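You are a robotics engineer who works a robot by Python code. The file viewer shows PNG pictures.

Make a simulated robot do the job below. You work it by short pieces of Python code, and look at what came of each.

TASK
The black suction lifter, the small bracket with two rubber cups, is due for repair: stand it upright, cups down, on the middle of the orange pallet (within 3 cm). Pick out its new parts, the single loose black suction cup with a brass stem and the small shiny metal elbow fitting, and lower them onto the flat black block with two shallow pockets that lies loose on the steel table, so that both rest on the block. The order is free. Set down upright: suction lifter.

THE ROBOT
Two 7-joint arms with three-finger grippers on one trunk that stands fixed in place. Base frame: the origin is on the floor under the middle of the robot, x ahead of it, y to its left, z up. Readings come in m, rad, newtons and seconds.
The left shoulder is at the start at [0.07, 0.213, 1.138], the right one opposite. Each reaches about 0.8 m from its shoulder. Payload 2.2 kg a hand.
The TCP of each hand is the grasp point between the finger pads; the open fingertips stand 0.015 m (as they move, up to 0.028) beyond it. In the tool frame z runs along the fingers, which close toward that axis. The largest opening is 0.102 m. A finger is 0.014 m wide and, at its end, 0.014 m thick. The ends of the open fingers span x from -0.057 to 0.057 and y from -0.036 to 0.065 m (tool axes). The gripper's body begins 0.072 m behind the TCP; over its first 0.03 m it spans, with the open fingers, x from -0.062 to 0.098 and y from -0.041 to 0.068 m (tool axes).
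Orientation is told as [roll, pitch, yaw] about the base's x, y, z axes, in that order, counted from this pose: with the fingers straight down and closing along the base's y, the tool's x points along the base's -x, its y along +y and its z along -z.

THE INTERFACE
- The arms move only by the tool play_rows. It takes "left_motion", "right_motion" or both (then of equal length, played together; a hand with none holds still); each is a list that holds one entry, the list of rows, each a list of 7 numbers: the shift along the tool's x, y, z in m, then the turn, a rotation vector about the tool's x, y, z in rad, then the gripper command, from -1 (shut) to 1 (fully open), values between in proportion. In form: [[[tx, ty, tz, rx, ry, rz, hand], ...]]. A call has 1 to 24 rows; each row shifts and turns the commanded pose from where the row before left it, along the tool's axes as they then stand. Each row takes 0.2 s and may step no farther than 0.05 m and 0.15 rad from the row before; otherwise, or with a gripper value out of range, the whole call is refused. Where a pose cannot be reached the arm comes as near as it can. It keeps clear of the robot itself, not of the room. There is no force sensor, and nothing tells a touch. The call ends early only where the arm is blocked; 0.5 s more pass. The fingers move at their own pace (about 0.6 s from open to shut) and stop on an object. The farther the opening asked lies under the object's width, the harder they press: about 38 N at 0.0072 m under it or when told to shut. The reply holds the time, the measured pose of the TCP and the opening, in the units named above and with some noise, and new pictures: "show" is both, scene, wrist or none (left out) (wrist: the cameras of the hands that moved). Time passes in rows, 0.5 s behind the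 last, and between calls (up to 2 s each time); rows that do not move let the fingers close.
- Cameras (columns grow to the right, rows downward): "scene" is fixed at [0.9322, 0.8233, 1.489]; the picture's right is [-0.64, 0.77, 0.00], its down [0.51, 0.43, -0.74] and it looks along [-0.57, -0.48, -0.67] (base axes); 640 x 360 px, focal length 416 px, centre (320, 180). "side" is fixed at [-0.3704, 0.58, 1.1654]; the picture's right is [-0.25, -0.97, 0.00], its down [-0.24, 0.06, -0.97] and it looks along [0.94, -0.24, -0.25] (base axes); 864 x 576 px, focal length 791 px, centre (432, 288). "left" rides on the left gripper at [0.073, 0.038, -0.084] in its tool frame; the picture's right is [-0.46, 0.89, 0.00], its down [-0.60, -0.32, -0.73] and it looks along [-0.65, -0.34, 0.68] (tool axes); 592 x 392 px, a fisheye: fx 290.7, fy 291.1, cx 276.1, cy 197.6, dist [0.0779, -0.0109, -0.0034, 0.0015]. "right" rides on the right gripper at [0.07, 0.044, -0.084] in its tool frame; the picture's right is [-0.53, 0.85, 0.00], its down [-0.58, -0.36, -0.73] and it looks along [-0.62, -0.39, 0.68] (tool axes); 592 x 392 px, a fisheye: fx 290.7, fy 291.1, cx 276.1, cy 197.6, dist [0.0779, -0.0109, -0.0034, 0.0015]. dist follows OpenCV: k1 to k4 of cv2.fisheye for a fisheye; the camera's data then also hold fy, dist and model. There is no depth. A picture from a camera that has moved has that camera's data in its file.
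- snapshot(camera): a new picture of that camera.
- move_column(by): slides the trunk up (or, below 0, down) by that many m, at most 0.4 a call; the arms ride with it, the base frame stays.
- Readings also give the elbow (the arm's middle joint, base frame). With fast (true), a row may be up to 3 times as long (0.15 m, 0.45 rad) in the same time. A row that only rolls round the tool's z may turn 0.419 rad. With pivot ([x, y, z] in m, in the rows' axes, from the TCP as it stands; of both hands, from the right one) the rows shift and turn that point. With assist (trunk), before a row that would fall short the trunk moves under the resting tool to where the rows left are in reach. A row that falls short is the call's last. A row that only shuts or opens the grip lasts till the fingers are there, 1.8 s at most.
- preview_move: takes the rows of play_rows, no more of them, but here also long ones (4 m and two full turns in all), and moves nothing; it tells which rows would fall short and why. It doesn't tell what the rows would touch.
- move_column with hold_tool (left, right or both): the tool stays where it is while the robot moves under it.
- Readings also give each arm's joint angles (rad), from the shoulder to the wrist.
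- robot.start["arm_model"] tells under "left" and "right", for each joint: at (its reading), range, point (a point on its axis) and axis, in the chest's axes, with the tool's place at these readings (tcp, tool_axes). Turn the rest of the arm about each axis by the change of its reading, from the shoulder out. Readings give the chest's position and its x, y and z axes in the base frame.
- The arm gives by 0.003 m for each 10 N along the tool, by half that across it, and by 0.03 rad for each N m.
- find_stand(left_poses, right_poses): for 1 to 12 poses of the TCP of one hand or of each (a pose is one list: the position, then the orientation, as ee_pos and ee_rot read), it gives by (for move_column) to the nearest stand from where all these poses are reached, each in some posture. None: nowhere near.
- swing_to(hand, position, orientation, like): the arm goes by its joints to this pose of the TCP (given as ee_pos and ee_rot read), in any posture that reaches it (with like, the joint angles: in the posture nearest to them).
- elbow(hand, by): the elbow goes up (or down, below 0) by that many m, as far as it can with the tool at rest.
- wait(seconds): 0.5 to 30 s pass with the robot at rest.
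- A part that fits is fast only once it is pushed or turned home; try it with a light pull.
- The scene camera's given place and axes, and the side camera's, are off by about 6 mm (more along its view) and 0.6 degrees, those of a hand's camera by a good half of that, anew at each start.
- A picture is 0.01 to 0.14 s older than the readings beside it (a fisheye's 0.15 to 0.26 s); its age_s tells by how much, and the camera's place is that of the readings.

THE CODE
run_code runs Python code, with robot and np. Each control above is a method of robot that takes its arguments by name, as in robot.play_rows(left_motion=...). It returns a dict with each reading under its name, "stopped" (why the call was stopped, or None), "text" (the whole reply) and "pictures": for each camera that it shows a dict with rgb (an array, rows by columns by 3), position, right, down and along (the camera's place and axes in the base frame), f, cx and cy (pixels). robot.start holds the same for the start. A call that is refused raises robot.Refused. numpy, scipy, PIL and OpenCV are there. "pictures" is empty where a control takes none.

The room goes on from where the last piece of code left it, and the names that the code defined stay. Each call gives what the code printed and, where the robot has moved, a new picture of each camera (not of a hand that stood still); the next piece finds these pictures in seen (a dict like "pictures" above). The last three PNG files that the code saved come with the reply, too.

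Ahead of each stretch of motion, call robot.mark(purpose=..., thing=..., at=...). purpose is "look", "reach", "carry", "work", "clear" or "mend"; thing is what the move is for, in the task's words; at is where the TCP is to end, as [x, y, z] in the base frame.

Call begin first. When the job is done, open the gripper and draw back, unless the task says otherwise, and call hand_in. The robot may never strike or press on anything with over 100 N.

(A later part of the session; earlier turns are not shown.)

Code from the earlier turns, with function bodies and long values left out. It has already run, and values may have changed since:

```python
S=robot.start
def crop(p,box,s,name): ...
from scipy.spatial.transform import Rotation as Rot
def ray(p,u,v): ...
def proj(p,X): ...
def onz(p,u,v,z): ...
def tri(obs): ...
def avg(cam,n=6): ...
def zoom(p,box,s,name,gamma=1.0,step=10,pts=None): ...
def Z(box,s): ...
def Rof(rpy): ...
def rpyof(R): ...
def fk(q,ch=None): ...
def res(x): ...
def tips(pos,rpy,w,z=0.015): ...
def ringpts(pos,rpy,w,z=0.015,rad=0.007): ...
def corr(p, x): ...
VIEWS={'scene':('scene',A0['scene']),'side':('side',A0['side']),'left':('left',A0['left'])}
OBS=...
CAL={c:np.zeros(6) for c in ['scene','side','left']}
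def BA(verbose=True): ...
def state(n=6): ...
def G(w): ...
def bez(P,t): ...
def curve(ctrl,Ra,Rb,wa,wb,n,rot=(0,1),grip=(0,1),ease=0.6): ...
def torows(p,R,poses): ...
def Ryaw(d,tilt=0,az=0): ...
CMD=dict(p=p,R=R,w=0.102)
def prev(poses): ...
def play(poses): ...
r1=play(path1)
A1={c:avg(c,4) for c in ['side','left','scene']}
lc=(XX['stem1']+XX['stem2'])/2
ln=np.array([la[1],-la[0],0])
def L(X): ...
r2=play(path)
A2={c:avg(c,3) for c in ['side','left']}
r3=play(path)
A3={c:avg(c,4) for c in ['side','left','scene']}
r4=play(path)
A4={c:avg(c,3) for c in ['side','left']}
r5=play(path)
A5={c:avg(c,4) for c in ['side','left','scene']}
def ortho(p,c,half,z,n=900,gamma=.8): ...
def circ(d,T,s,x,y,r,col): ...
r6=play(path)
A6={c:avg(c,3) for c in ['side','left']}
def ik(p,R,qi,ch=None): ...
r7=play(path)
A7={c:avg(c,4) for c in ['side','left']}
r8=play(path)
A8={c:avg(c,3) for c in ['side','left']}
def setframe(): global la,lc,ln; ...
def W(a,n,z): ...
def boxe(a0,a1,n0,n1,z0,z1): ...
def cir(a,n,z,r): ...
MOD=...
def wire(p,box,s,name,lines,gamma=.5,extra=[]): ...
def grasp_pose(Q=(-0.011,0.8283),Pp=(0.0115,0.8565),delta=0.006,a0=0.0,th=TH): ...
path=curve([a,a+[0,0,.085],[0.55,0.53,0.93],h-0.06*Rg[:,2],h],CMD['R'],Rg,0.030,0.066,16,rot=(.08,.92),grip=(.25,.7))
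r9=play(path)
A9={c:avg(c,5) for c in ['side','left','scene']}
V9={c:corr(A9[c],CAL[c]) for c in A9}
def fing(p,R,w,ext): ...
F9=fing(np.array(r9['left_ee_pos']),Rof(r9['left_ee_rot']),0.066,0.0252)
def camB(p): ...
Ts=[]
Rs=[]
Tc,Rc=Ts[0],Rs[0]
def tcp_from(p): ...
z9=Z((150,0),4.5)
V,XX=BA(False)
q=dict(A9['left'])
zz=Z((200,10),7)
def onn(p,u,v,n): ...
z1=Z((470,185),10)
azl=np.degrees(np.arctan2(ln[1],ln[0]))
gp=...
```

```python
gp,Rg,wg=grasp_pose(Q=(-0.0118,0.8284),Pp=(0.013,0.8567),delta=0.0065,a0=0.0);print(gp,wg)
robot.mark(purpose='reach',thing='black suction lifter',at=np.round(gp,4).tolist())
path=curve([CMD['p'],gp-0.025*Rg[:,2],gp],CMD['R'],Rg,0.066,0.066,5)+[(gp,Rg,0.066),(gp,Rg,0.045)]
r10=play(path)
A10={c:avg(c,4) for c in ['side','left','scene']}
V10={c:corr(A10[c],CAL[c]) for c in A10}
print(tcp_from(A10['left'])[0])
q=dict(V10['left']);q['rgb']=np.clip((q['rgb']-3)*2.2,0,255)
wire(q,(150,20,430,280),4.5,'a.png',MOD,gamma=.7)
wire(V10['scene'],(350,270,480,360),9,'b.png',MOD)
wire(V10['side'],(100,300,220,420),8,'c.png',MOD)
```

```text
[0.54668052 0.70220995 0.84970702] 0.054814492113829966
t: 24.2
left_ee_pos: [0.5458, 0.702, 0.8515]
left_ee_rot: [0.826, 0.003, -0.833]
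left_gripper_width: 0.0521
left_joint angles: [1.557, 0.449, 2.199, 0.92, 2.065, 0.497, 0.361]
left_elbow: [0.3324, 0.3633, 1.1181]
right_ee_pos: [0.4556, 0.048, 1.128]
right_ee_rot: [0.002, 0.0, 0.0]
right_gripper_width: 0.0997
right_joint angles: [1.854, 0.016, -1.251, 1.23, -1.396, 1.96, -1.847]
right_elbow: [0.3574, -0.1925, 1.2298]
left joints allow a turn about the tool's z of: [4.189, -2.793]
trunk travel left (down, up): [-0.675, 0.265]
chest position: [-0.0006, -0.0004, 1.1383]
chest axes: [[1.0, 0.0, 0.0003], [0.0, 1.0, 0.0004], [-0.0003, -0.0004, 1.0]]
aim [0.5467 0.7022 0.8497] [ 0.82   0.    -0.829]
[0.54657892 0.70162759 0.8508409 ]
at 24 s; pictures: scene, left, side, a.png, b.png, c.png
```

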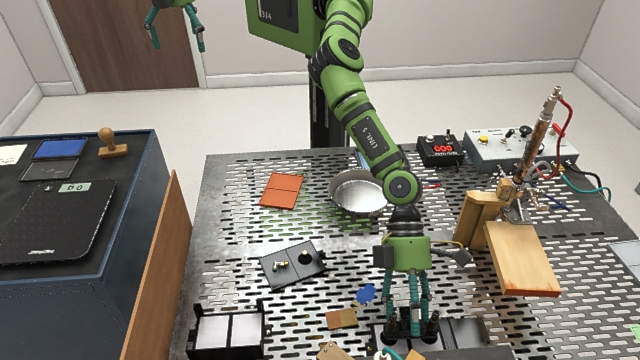

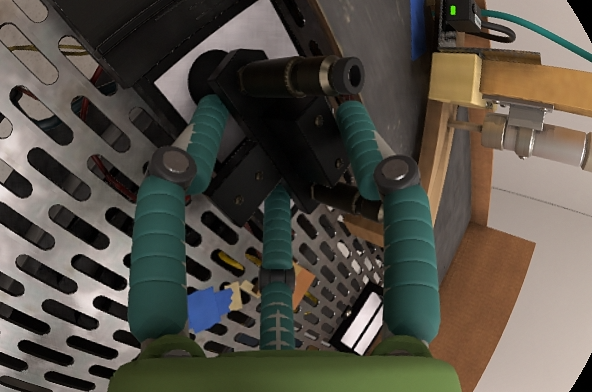

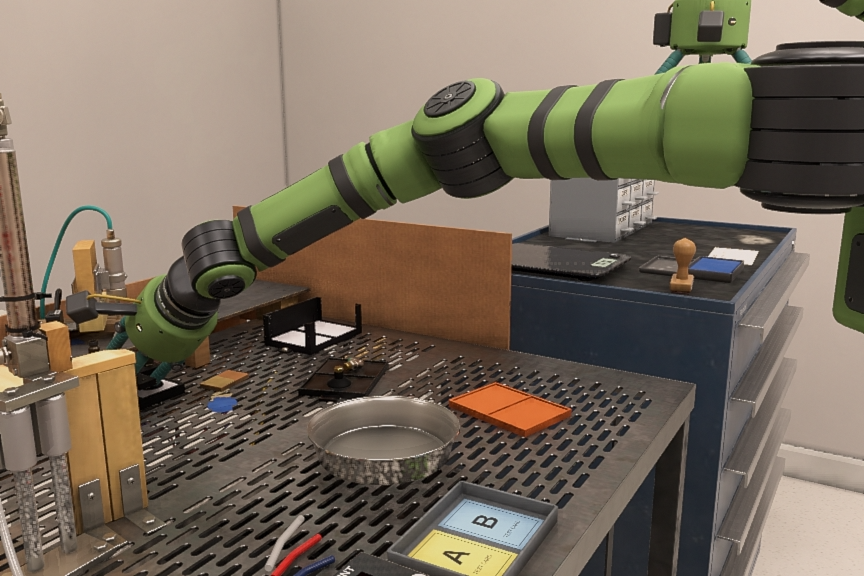

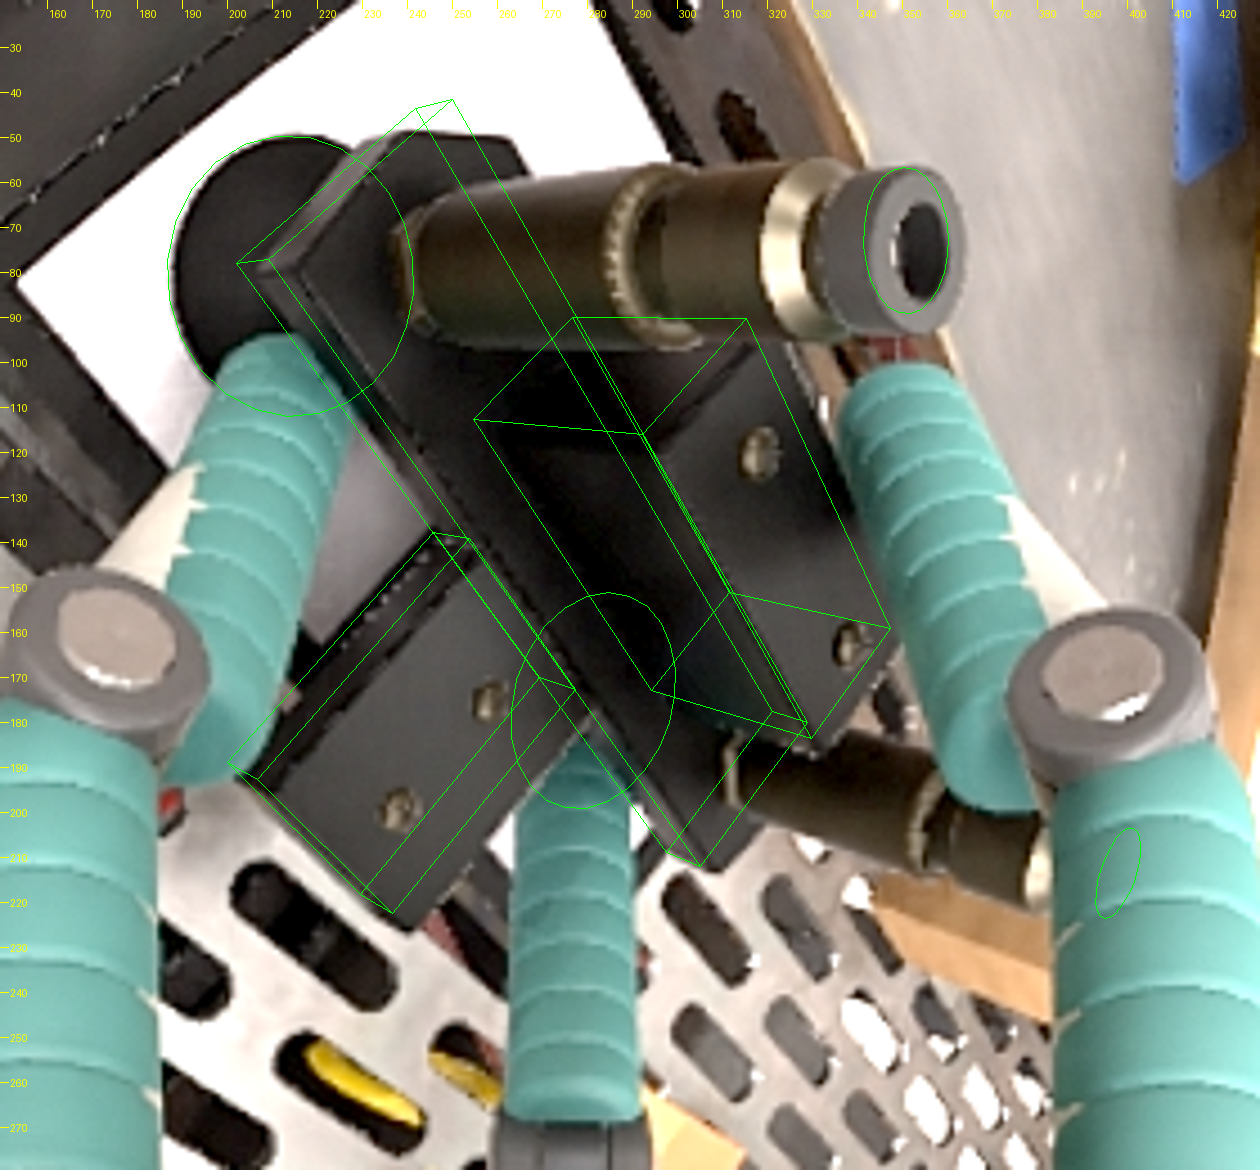

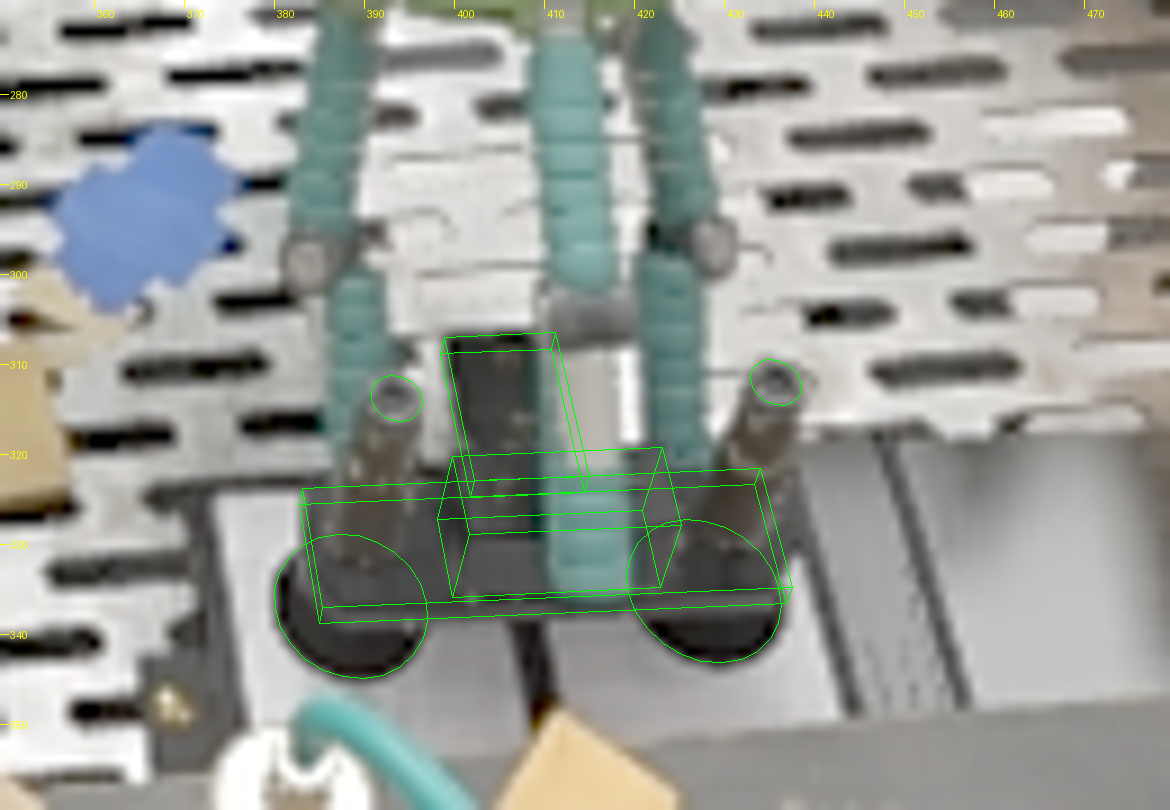

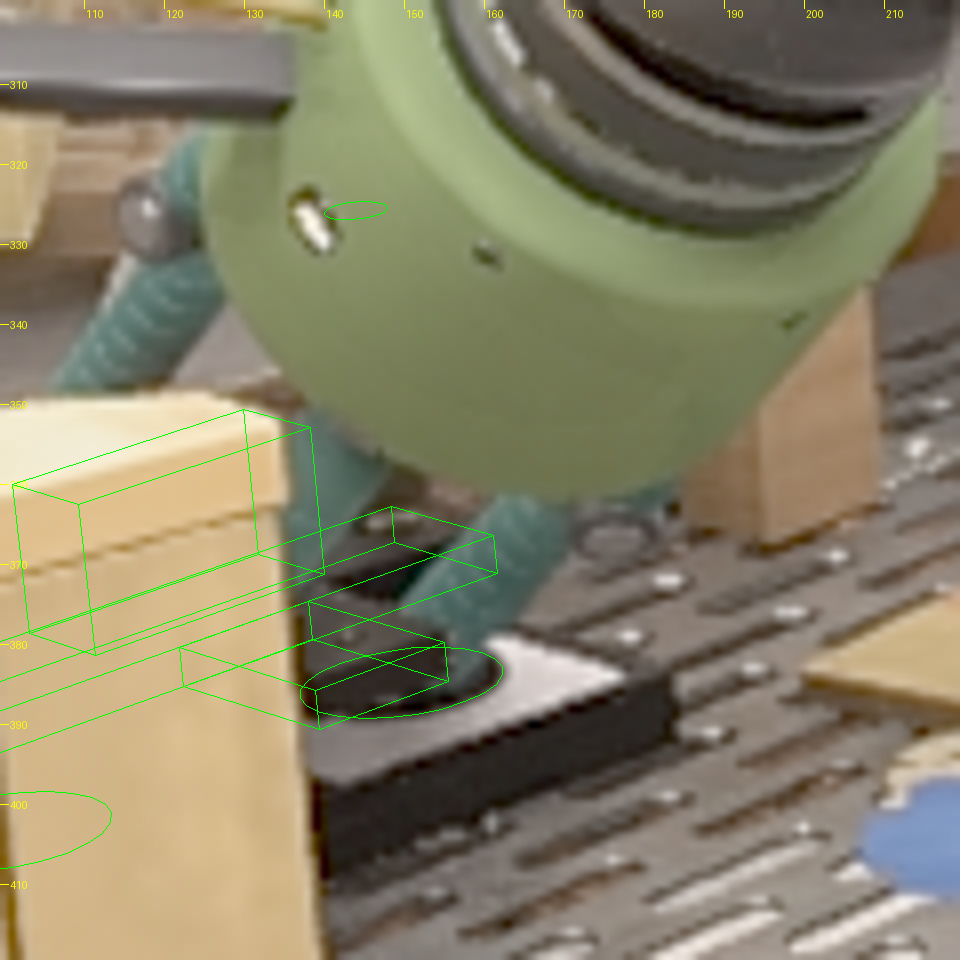

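```python
pc=(XX['A']+XX['B']+XX['C']+XX['D'])/4;pa=XX['D']-XX['A']+XX['C']-XX['B'];pb=XX['B']-XX['A']+XX['C']-XX['D']
azp=(np.degrees(np.arctan2(pa[1],pa[0]))+np.degrees(np.arctan2(pb[1],pb[0]))-90)/2;print(pc,azp,np.linalg.norm(pa)/2,np.linalg.norm(pb)/2)
dz=azp-90-azl;Rz=Rot.from_euler('z',dz,degrees=True).as_matrix();print(dz)
off=gp-W(0,0,0.8096)
Rp=Rz@Rg;tp=np.array([pc[0],pc[1],0.8035])+Rz@off;print(tp)
a=CMD['p'];l1p=a+[-0.003,-0.003,0.035]
lift=curve([a,a+[0,0,.015],l1p],Rg,Rg,0.045,0.045,4)
h=tp+[0,0,0.02]
carry=curve([l1p,l1p+[-.01,-.015,.06],[0.53,0.50,0.95],h+[0.02,0.02,.11],h+[0,0,.06],h],Rg,Rp,0.045,0.045,19,rot=(.04,.9),ease=.5)
print(np.round([q[0] for q in carry],3));prev(lift+carry+[(tp,Rp,.045)])
qq=np.array(r10['left_joint angles'])
for p_,R_,w_ in lift+carry+[(tp,Rp,.045)]:
    qq,e=ik(p_,R_,qq);J=fk(qq)[2];print(qq.round(2),round(e,4),J[3].round(2),J[5].round(3),(p_+R_@[0.085,0.045,-0.09]).round(3))
```

```text
[0.42842837 0.28465201 0.80594757] 29.08955332603064 0.11545159284407427 0.08208538603218994
-103.3912482760145
[0.41885672 0.30185626 0.84360702]
[[0.541 0.692 0.897]
 [0.539 0.679 0.909]
 [0.536 0.66  0.918]
 [0.532 0.637 0.925]
 [0.527 0.612 0.932]
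 [0.522 0.585 0.937]
 [0.515 0.557 0.941]
 [0.507 0.527 0.944]
 [0.499 0.497 0.947]
 [0.49  0.467 0.948]
 [0.48  0.437 0.948]
 [0.469 0.408 0.946]
 [0.459 0.381 0.942]
 [0.448 0.356 0.936]
 [0.437 0.334 0.927]
 [0.428 0.316 0.913]
 [0.422 0.306 0.896]
 [0.419 0.303 0.878]
 [0.419 0.302 0.864]]
n 24 max step 0.0315 0.138
every row is in reach
[1.58 0.44 2.19 0.95 2.05 0.51 0.37] 0.0 [0.33 0.36 1.12] [0.431 0.597 1.002] [0.463 0.741 0.951]
[1.61 0.43 2.17 0.98 2.04 0.52 0.36] 0.0 [0.34 0.36 1.13] [0.431 0.596 1.013] [0.462 0.74  0.962]
[1.64 0.41 2.16 1.01 2.03 0.53 0.36] 0.0 [0.34 0.36 1.14] [0.429 0.595 1.024] [0.461 0.739 0.972]
[1.66 0.41 2.15 1.04 2.03 0.54 0.35] 0.0 [0.34 0.35 1.15] [0.429 0.594 1.03 ] [0.46  0.738 0.979]
[1.71 0.37 2.13 1.11 2.04 0.56 0.33] 0.0 [0.34 0.35 1.16] [0.426 0.587 1.043] [0.458 0.731 0.992]
[1.75 0.34 2.12 1.2  2.09 0.63 0.21] 0.0 [0.35 0.34 1.17] [0.418 0.58  1.054] [0.458 0.722 1.003]
[1.79 0.3  2.1  1.3  2.14 0.73 0.07] 0.0 [0.35 0.33 1.19] [0.406 0.573 1.063] [0.459 0.711 1.012]
[ 1.83  0.27  2.09  1.4   2.16  0.84 -0.06] 0.0 [0.35 0.32 1.2 ] [0.394 0.565 1.071] [0.461 0.696 1.02 ]
[ 1.87  0.24  2.08  1.49  2.17  0.95 -0.18] 0.0 [0.35 0.31 1.21] [0.382 0.556 1.077] [0.464 0.679 1.026]
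[ 1.9   0.22  2.08  1.57  2.15  1.06 -0.29] 0.0 [0.35 0.3  1.22] [0.37  0.547 1.083] [0.467 0.659 1.031]
[ 1.93  0.19  2.07  1.64  2.12  1.16 -0.4 ] 0.0 [0.35 0.3  1.23] [0.36  0.538 1.087] [0.47  0.637 1.035]
[ 1.95  0.17  2.07  1.71  2.08  1.27 -0.51] 0.0 [0.35 0.29 1.23] [0.351 0.53  1.09 ] [0.474 0.613 1.039]
[ 1.97  0.15  2.07  1.76  2.02  1.36 -0.62] 0.0 [0.35 0.28 1.24] [0.345 0.521 1.092] [0.477 0.586 1.041]
[ 1.98  0.12  2.07  1.81  1.97  1.45 -0.72] 0.0 [0.35 0.27 1.24] [0.34  0.512 1.093] [0.481 0.558 1.042]
[ 1.99  0.09  2.08  1.85  1.91  1.52 -0.82] 0.0 [0.35 0.27 1.24] [0.338 0.502 1.093] [0.483 0.529 1.042]
[ 1.99  0.06  2.09  1.89  1.85  1.58 -0.92] 0.0 [0.35 0.26 1.24] [0.337 0.492 1.092] [0.485 0.499 1.04 ]
[ 1.98  0.03  2.1   1.92  1.79  1.63 -1.02] 0.0 [0.35 0.25 1.24] [0.339 0.481 1.088] [0.486 0.469 1.037]
[ 1.97  0.    2.12  1.94  1.74  1.67 -1.12] 0.0 [0.36 0.24 1.24] [0.341 0.469 1.082] [0.486 0.439 1.031]
[ 1.95 -0.02  2.14  1.96  1.7   1.69 -1.21] 0.0 [0.36 0.23 1.23] [0.344 0.459 1.073] [0.485 0.412 1.021]
[ 1.92 -0.04  2.17  1.95  1.68  1.7  -1.29] 0.0 [0.36 0.23 1.22] [0.349 0.451 1.059] [0.483 0.39  1.007]
[ 1.88 -0.05  2.2   1.97  1.7   1.69 -1.34] 0.0 [0.36 0.22 1.21] [0.346 0.443 1.041] [0.479 0.378 0.99 ]
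[ 1.84 -0.04  2.23  1.96  1.73  1.67 -1.37] 0.0 [0.37 0.22 1.2 ] [0.343 0.439 1.024] [0.477 0.375 0.972]
[ 1.81 -0.03  2.26  1.94  1.75  1.66 -1.38] 0.0 [0.37 0.23 1.19] [0.343 0.438 1.009] [0.476 0.374 0.958]
[ 1.76 -0.01  2.29  1.91  1.79  1.64 -1.4 ] 0.0 [0.37 0.23 1.18] [0.343 0.438 0.989] [0.476 0.374 0.938]
at 24 s; pictures: scene, side
```

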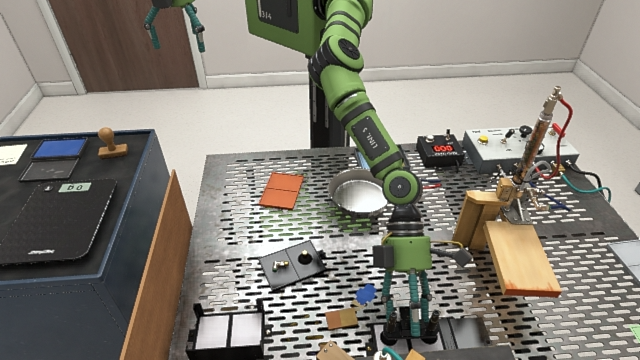

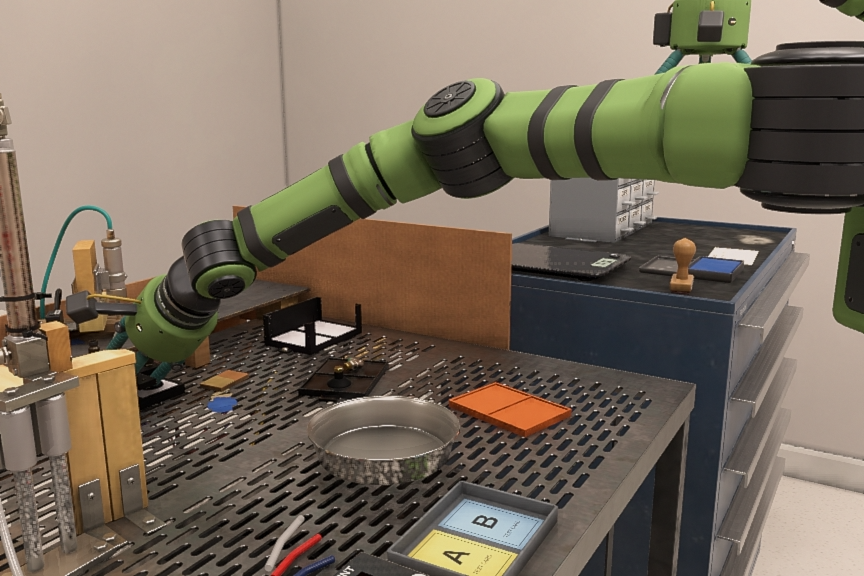

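```python
robot.mark(purpose='carry',thing='black suction lifter',at=np.round(tp,4).tolist())
r11=play(lift)
A11={c:avg(c,4) for c in ['left']}
a=np.clip((A10['left']['rgb']-3)*2.2,0,255);b=np.clip((A11['left']['rgb']-3)*2.2,0,255)
zoom(dict(rgb=np.hstack([a[20:280,150:430],b[20:280,150:430]])),(0,0,560,260),2.6,'a.png',0.7,step=40)
```

```text
t: 25.5
left_ee_pos: [0.5426, 0.6997, 0.8842]
left_ee_rot: [0.821, 0.001, -0.833]
left_gripper_width: 0.0521
left_joint angles: [1.653, 0.41, 2.149, 1.026, 2.032, 0.543, 0.354]
left_elbow: [0.3373, 0.3554, 1.1411]
right_ee_pos: [0.4559, 0.0485, 1.1279]
right_ee_rot: [0.0, 0.0, 0.0]
right_gripper_width: 0.0997
right_joint angles: [1.854, 0.014, -1.251, 1.23, -1.396, 1.96, -1.847]
right_elbow: [0.3574, -0.191, 1.2313]
left joints allow a turn about the tool's z of: [4.189, -2.793]
trunk travel left (down, up): [-0.675, 0.265]
chest position: [-0.0003, 0.0, 1.1383]
chest axes: [[1.0, 0.0, 0.0], [0.0, 1.0, 0.0], [0.0, 0.0, 1.0]]
aim [0.5437 0.6992 0.8847] [ 0.82   0.    -0.829]
at 25 s; pictures: scene, left, side, a.png
```

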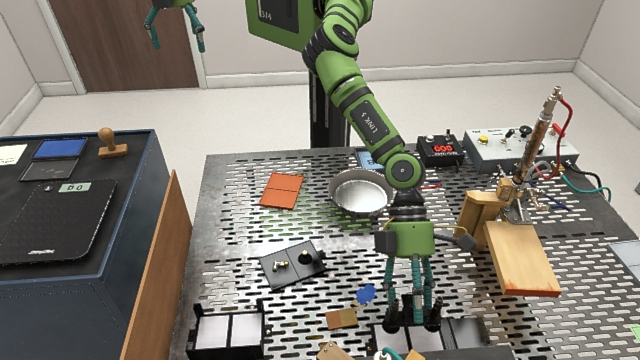

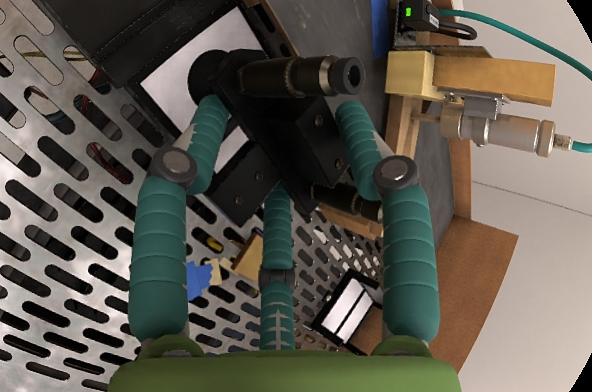

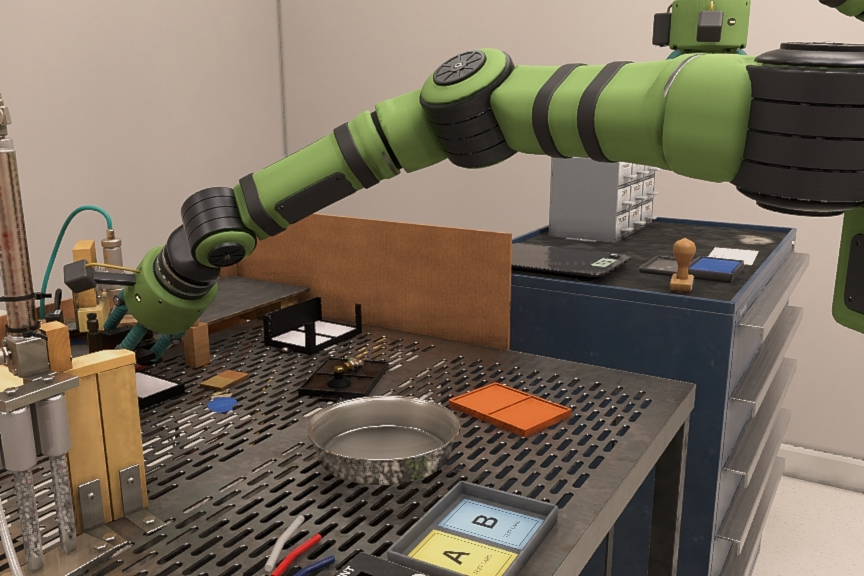

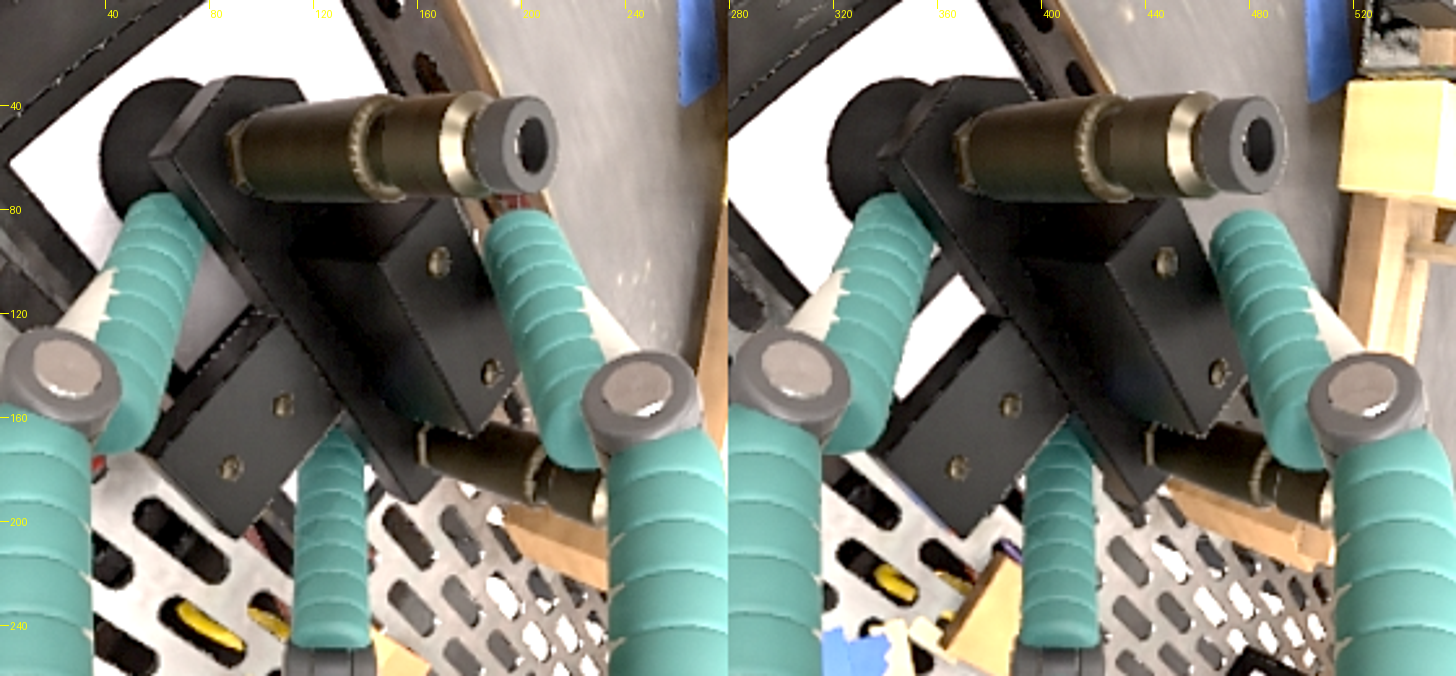

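```python
robot.mark(purpose='carry',thing='black suction lifter',at=np.round(tp,4).tolist())
r12=play(carry)
A12={c:avg(c,5) for c in ['side','left','scene']}
V12={c:corr(A12[c],CAL[c]) for c in A12}
pg,Rgm=tcp_from(A10['left']);pn,Rn=tcp_from(A12['left']);print(pn,rpyof(Rn))
def mv(X,pn=pn,Rn=Rn): return (X-pg)@Rgm@Rn.T+pn
ML=[mv(np.array([W(*x) for x in l])) for l in MOD]
PL=[np.array([XX[k] for k in 'ABCDA'])]
wire(V12['left'],(100,0,430,300),4,'a.png',[],gamma=.6,extra=ML+PL)
wire(V12['side'],(430,300,590,450),7,'b.png',[],gamma=.6,extra=ML+PL)
wire(V12['scene'],(240,130,340,220),10,'c.png',[],gamma=.6,extra=ML+PL)
print(mv(W(-.0342,0,.8096)),mv(W(.0342,0,.8096)))
```

```text
t: 29.8
left_ee_pos: [0.4197, 0.3034, 0.863]
left_ee_rot: [0.819, -0.001, -2.631]
left_gripper_width: 0.0521
left_joint angles: [1.772, -0.056, 2.215, 1.934, 1.789, 1.71, -1.363]
left_elbow: [0.37, 0.2208, 1.1787]
right_ee_pos: [0.4559, 0.0484, 1.1278]
right_ee_rot: [0.0, 0.0, 0.0]
right_gripper_width: 0.0997
right_joint angles: [1.855, 0.014, -1.251, 1.227, -1.396, 1.962, -1.847]
right_elbow: [0.3574, -0.191, 1.2313]
left joints allow a turn about the tool's z of: [1.745, -4.363]
trunk travel left (down, up): [-0.675, 0.265]
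chest position: [0.0003, -0.0002, 1.1373]
chest axes: [[1.0, 0.0, 0.0], [0.0, 1.0, 0.0], [0.0, 0.0, 1.0]]
aim [0.4189 0.3019 0.8636] [ 0.82   0.    -2.634]
[0.4196698  0.30300266 0.8632662 ] [ 8.17456001e-01 -1.14383680e-03 -2.63135976e+00]
[0.39987139 0.26902642 0.82196494] [0.45944686 0.30263143 0.82180331]
at 30 s; pictures: scene, left, side, a.png, b.png, c.png
```

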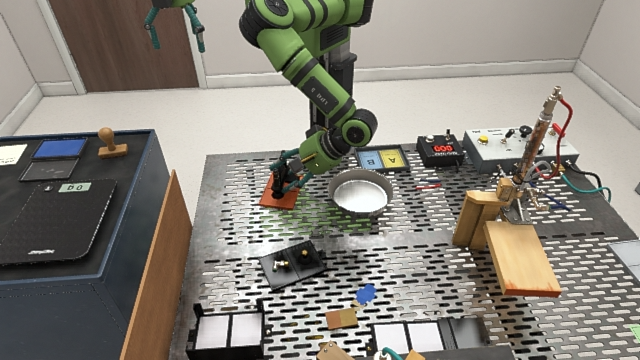

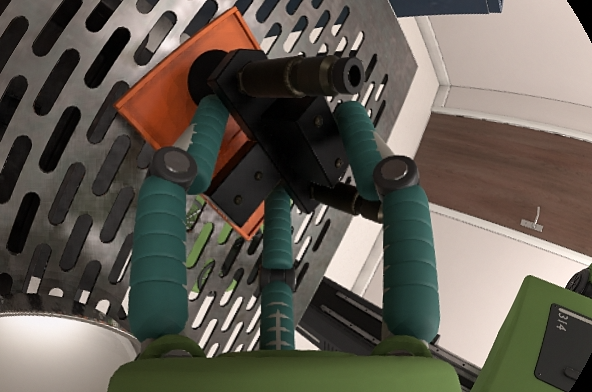

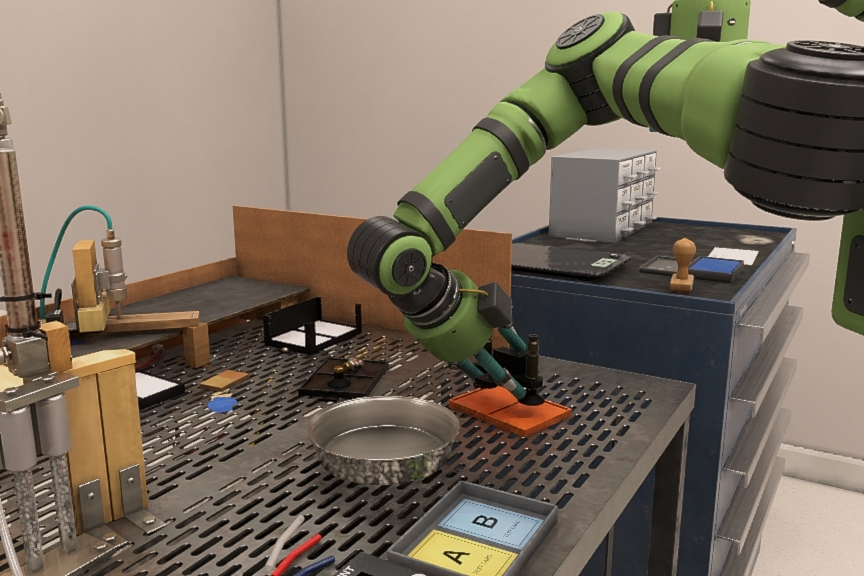

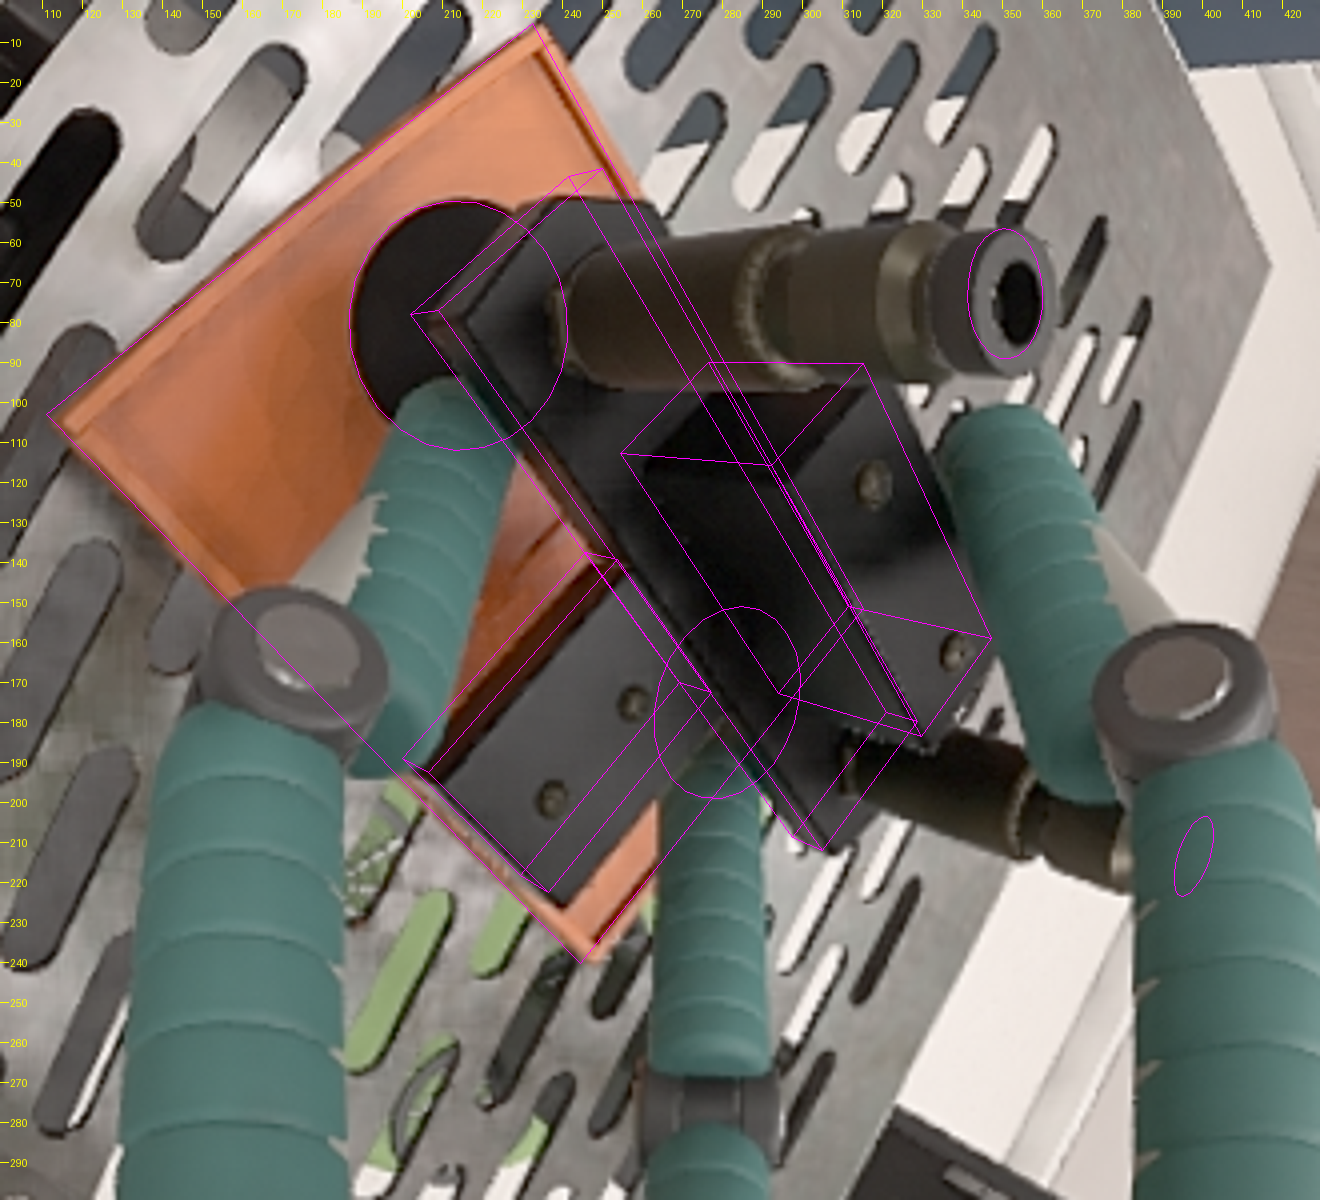

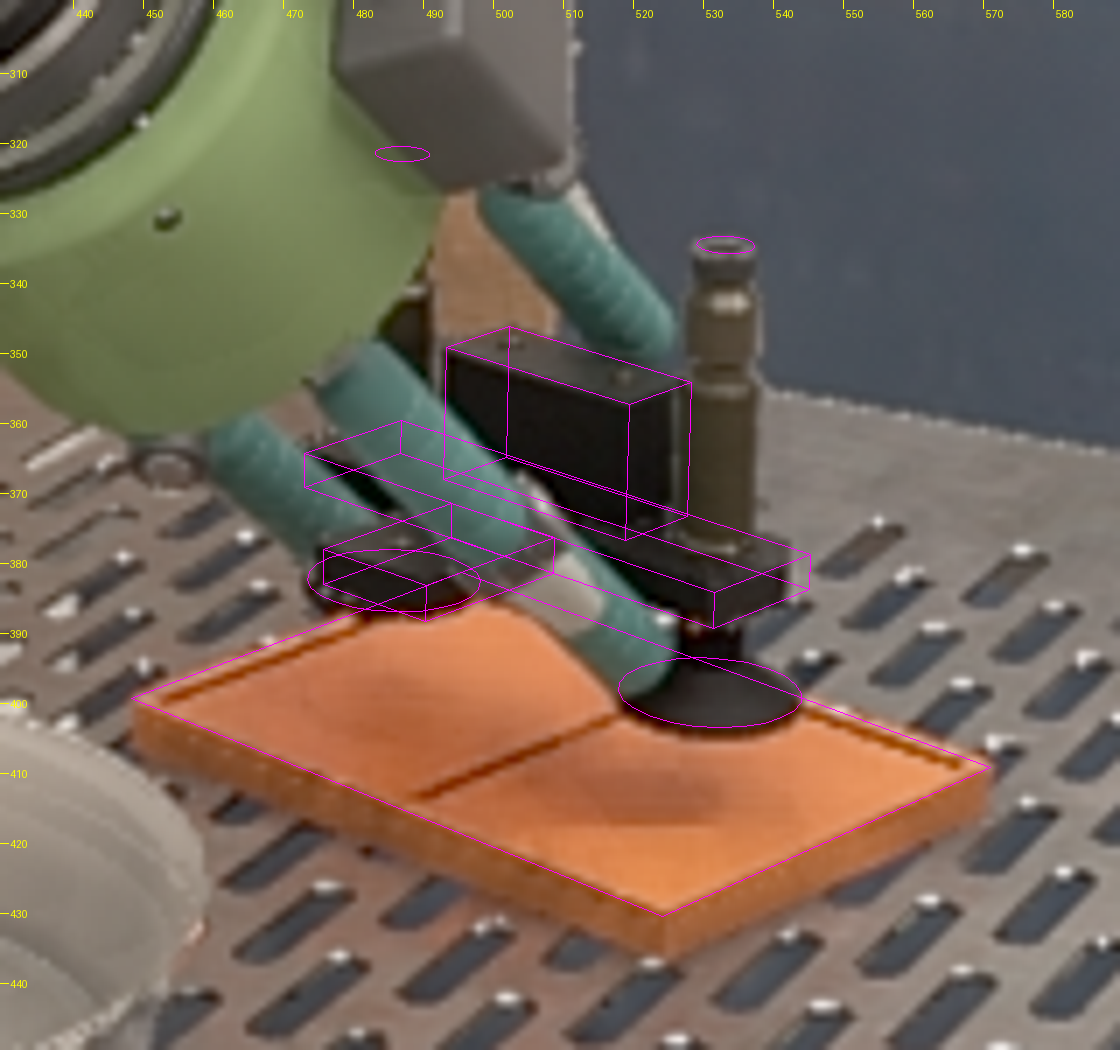

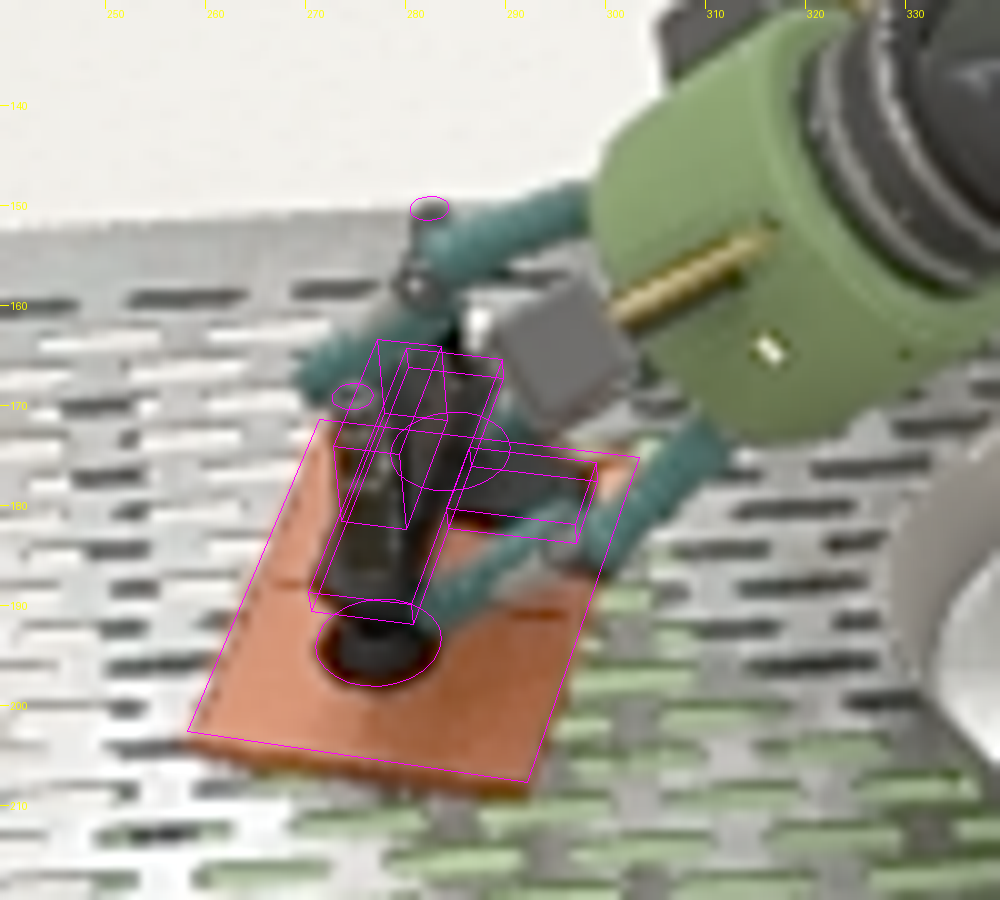

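```python
g=np.array([0.4185,0.3015,0.8457])
robot.mark(purpose='carry',thing='black suction lifter',at=g.tolist())
path=curve([CMD['p'],g],CMD['R'],CMD['R'],0.045,0.045,4)+[(g,CMD['R'],0.045),(g,CMD['R'],0.066)]
r13=play(path)
A13={c:avg(c,4) for c in ['side','left']}
zoom(A13['left'],(100,0,430,300),3.6,'a.png',.6,step=20)
zoom(A13['side'],(430,300,590,450),7,'b.png',.6)
```

```text
t: 31.2
left_ee_pos: [0.4193, 0.3029, 0.8447]
left_ee_rot: [0.821, 0.002, -2.633]
left_gripper_width: 0.0646
left_joint angles: [1.728, -0.042, 2.244, 1.906, 1.822, 1.693, -1.381]
left_elbow: [0.3719, 0.224, 1.166]
right_ee_pos: [0.4561, 0.0485, 1.1277]
right_ee_rot: [0.0, 0.0, 0.0]
right_gripper_width: 0.0997
right_joint angles: [1.855, 0.014, -1.251, 1.227, -1.396, 1.962, -1.847]
right_elbow: [0.3574, -0.191, 1.2313]
left joints allow a turn about the tool's z of: [1.745, -4.363]
trunk travel left (down, up): [-0.675, 0.265]
chest position: [0.0005, -0.0001, 1.1373]
chest axes: [[1.0, 0.0, -0.0002], [0.0, 1.0, -0.0001], [0.0002, 0.0001, 1.0]]
aim [0.4185 0.3015 0.8457] [ 0.82   0.    -2.634]
at 31 s; pictures: scene, left, side, a.png, b.png
```

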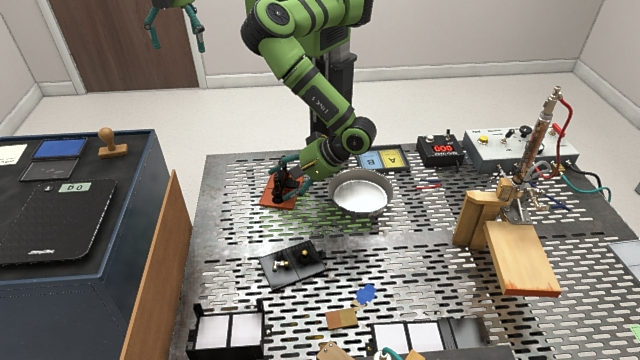

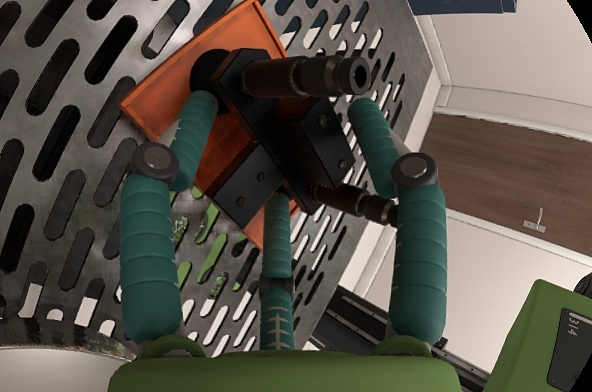

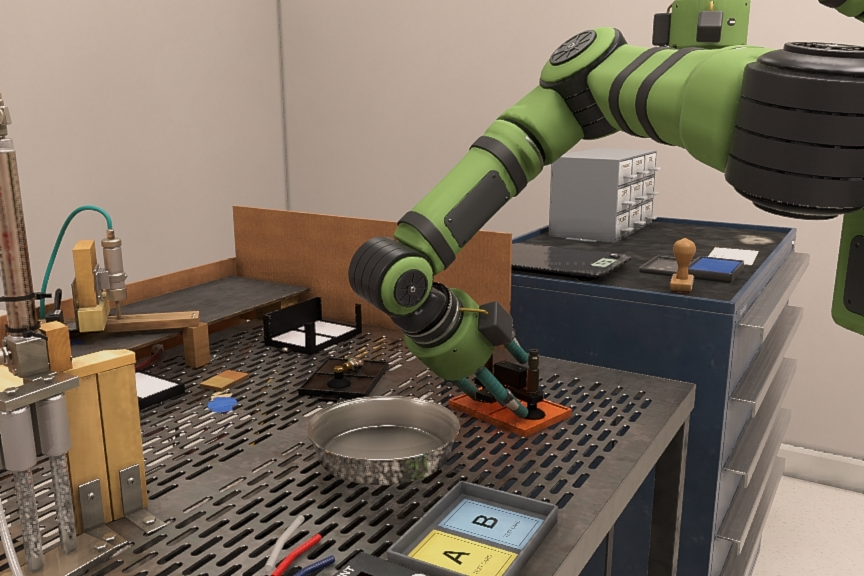

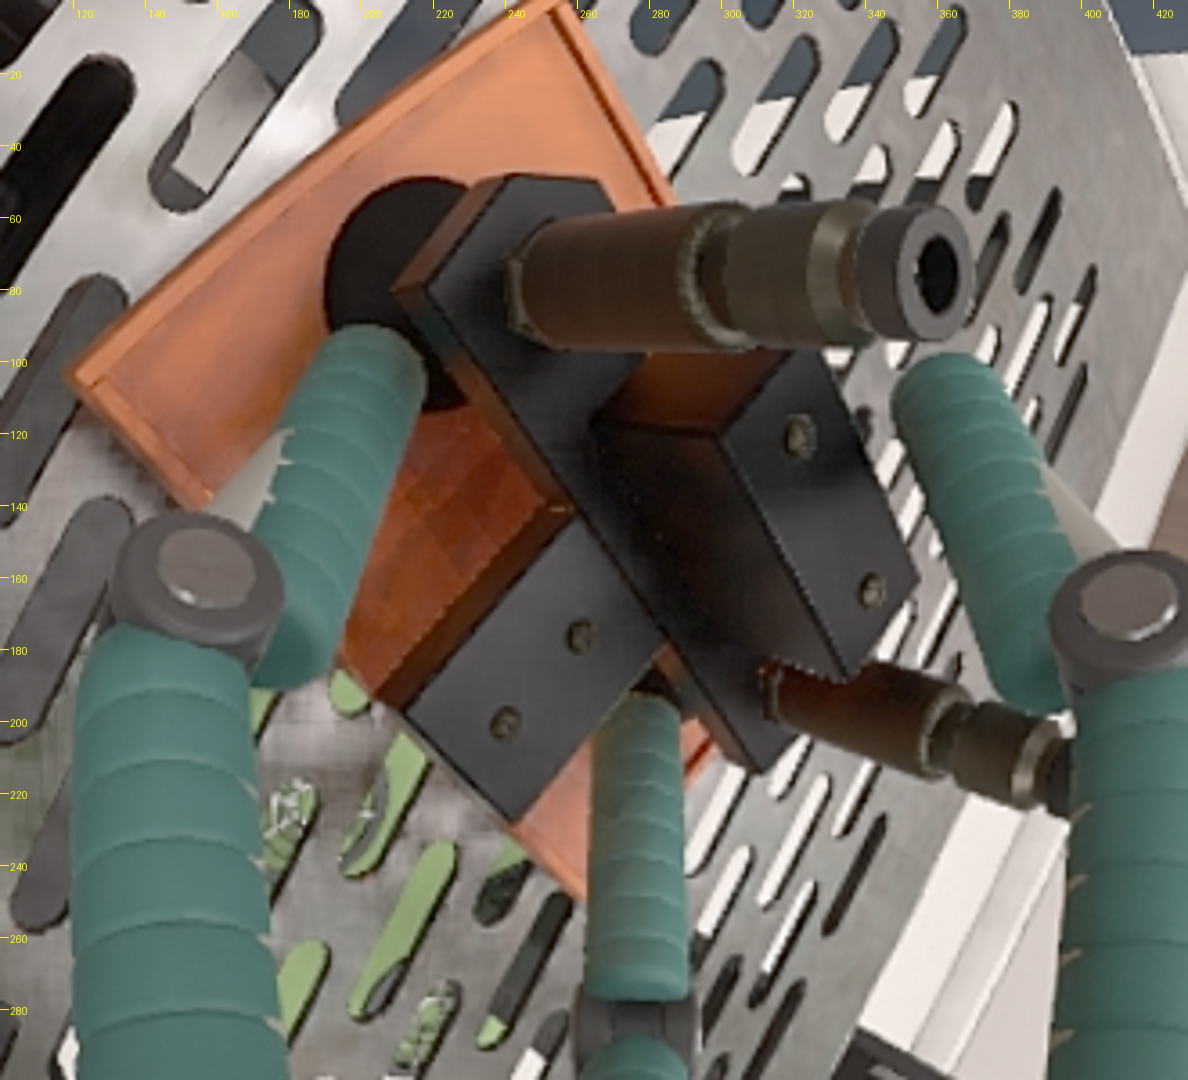

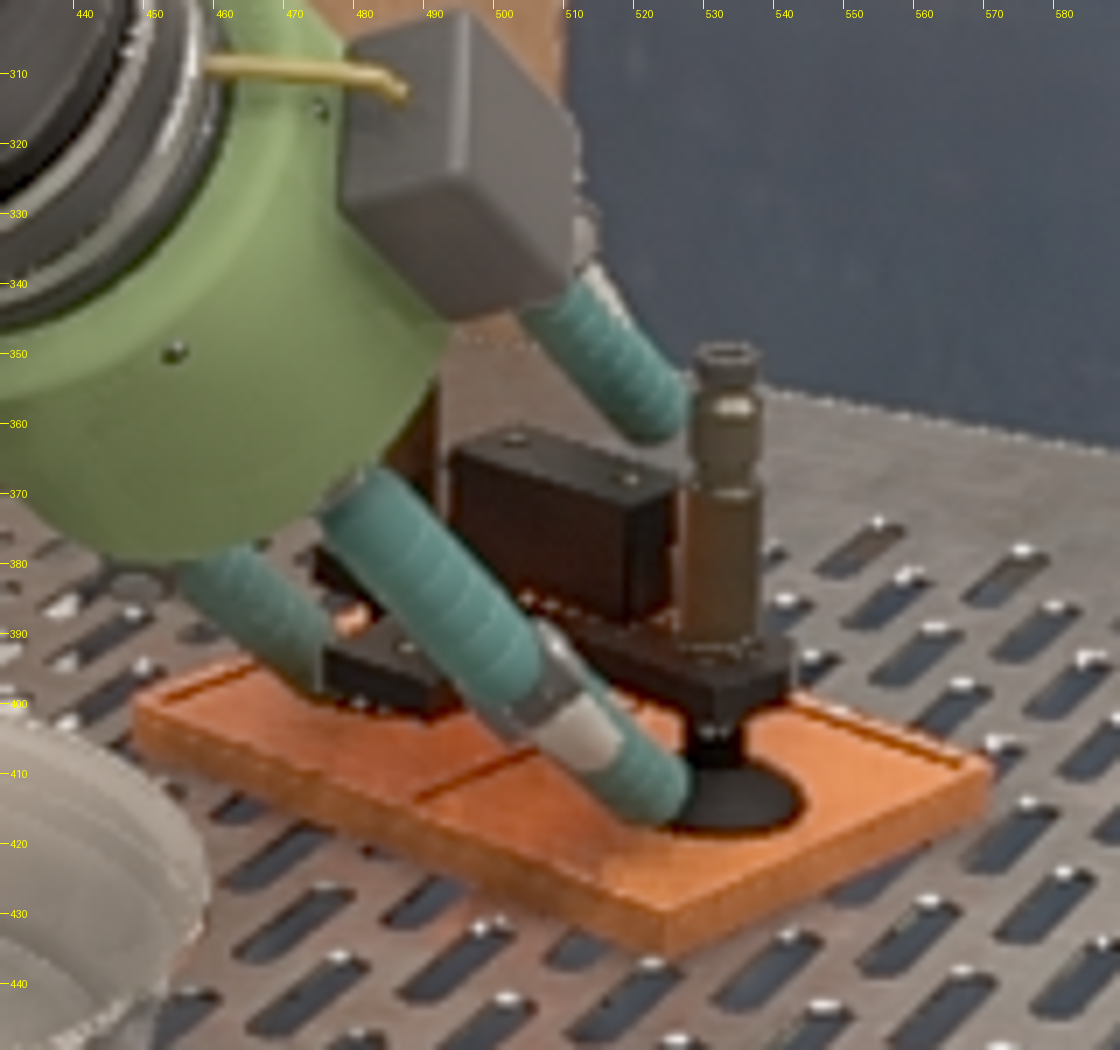

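```python
a=CMD['p'];t=CMD['R'][:,2];e=a-0.11*t+[0,0,0.06]
path=curve([a,a-0.06*t,a-0.11*t,e],CMD['R'],CMD['R'],0.066,0.102,9,grip=(.45,.95))
print(np.round([CMD['R'].T@(q[0]-a) for q in path],4));prev(path)
robot.mark(purpose='clear',thing='black suction lifter',at=np.round(e,4).tolist())
r14=play(path)
A14={c:avg(c,5) for c in ['side','left','scene']}
V14={c:corr(A14[c],CAL[c]) for c in A14}
zoom(A14['side'],(280,320,590,490),4.5,'a.png',.6)
zoom(A14['scene'],(245,145,345,300),7,'b.png',.6)
```

```text
[[-0.      0.     -0.0106]
 [ 0.      0.0002 -0.0268]
 [ 0.      0.0009 -0.047 ]
 [ 0.      0.0031 -0.0695]
 [ 0.      0.0079 -0.0924]
 [ 0.      0.0159 -0.1135]
 [ 0.      0.0262 -0.1309]
 [ 0.      0.0364 -0.1434]
 [ 0.      0.0439 -0.1509]]
n 9 max step 0.0234 0.0
every row is in reach
t: 33.5
left_ee_pos: [0.3798, 0.3712, 0.9818]
left_ee_rot: [0.819, -0.002, -2.631]
left_gripper_width: 0.1
left_joint angles: [2.122, 0.126, 2.03, 1.939, 1.361, 1.73, -1.335]
left_elbow: [0.3315, 0.2762, 1.2814]
right_ee_pos: [0.4556, 0.0485, 1.128]
right_ee_rot: [0.0, 0.0, 0.0]
right_gripper_width: 0.0997
right_joint angles: [1.855, 0.014, -1.251, 1.229, -1.396, 1.962, -1.847]
right_elbow: [0.3574, -0.191, 1.2313]
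left joints allow a turn about the tool's z of: [2.269, -4.363]
trunk travel left (down, up): [-0.675, 0.265]
chest position: [0.0008, -0.0011, 1.1387]
chest axes: [[1.0, 0.0, 0.0002], [0.0, 1.0, 0.0], [-0.0002, 0.0, 1.0]]
aim [0.3794 0.3718 0.9807] [ 0.82   0.    -2.634]
at 34 s; pictures: scene, left, side, a.png, b.png
```

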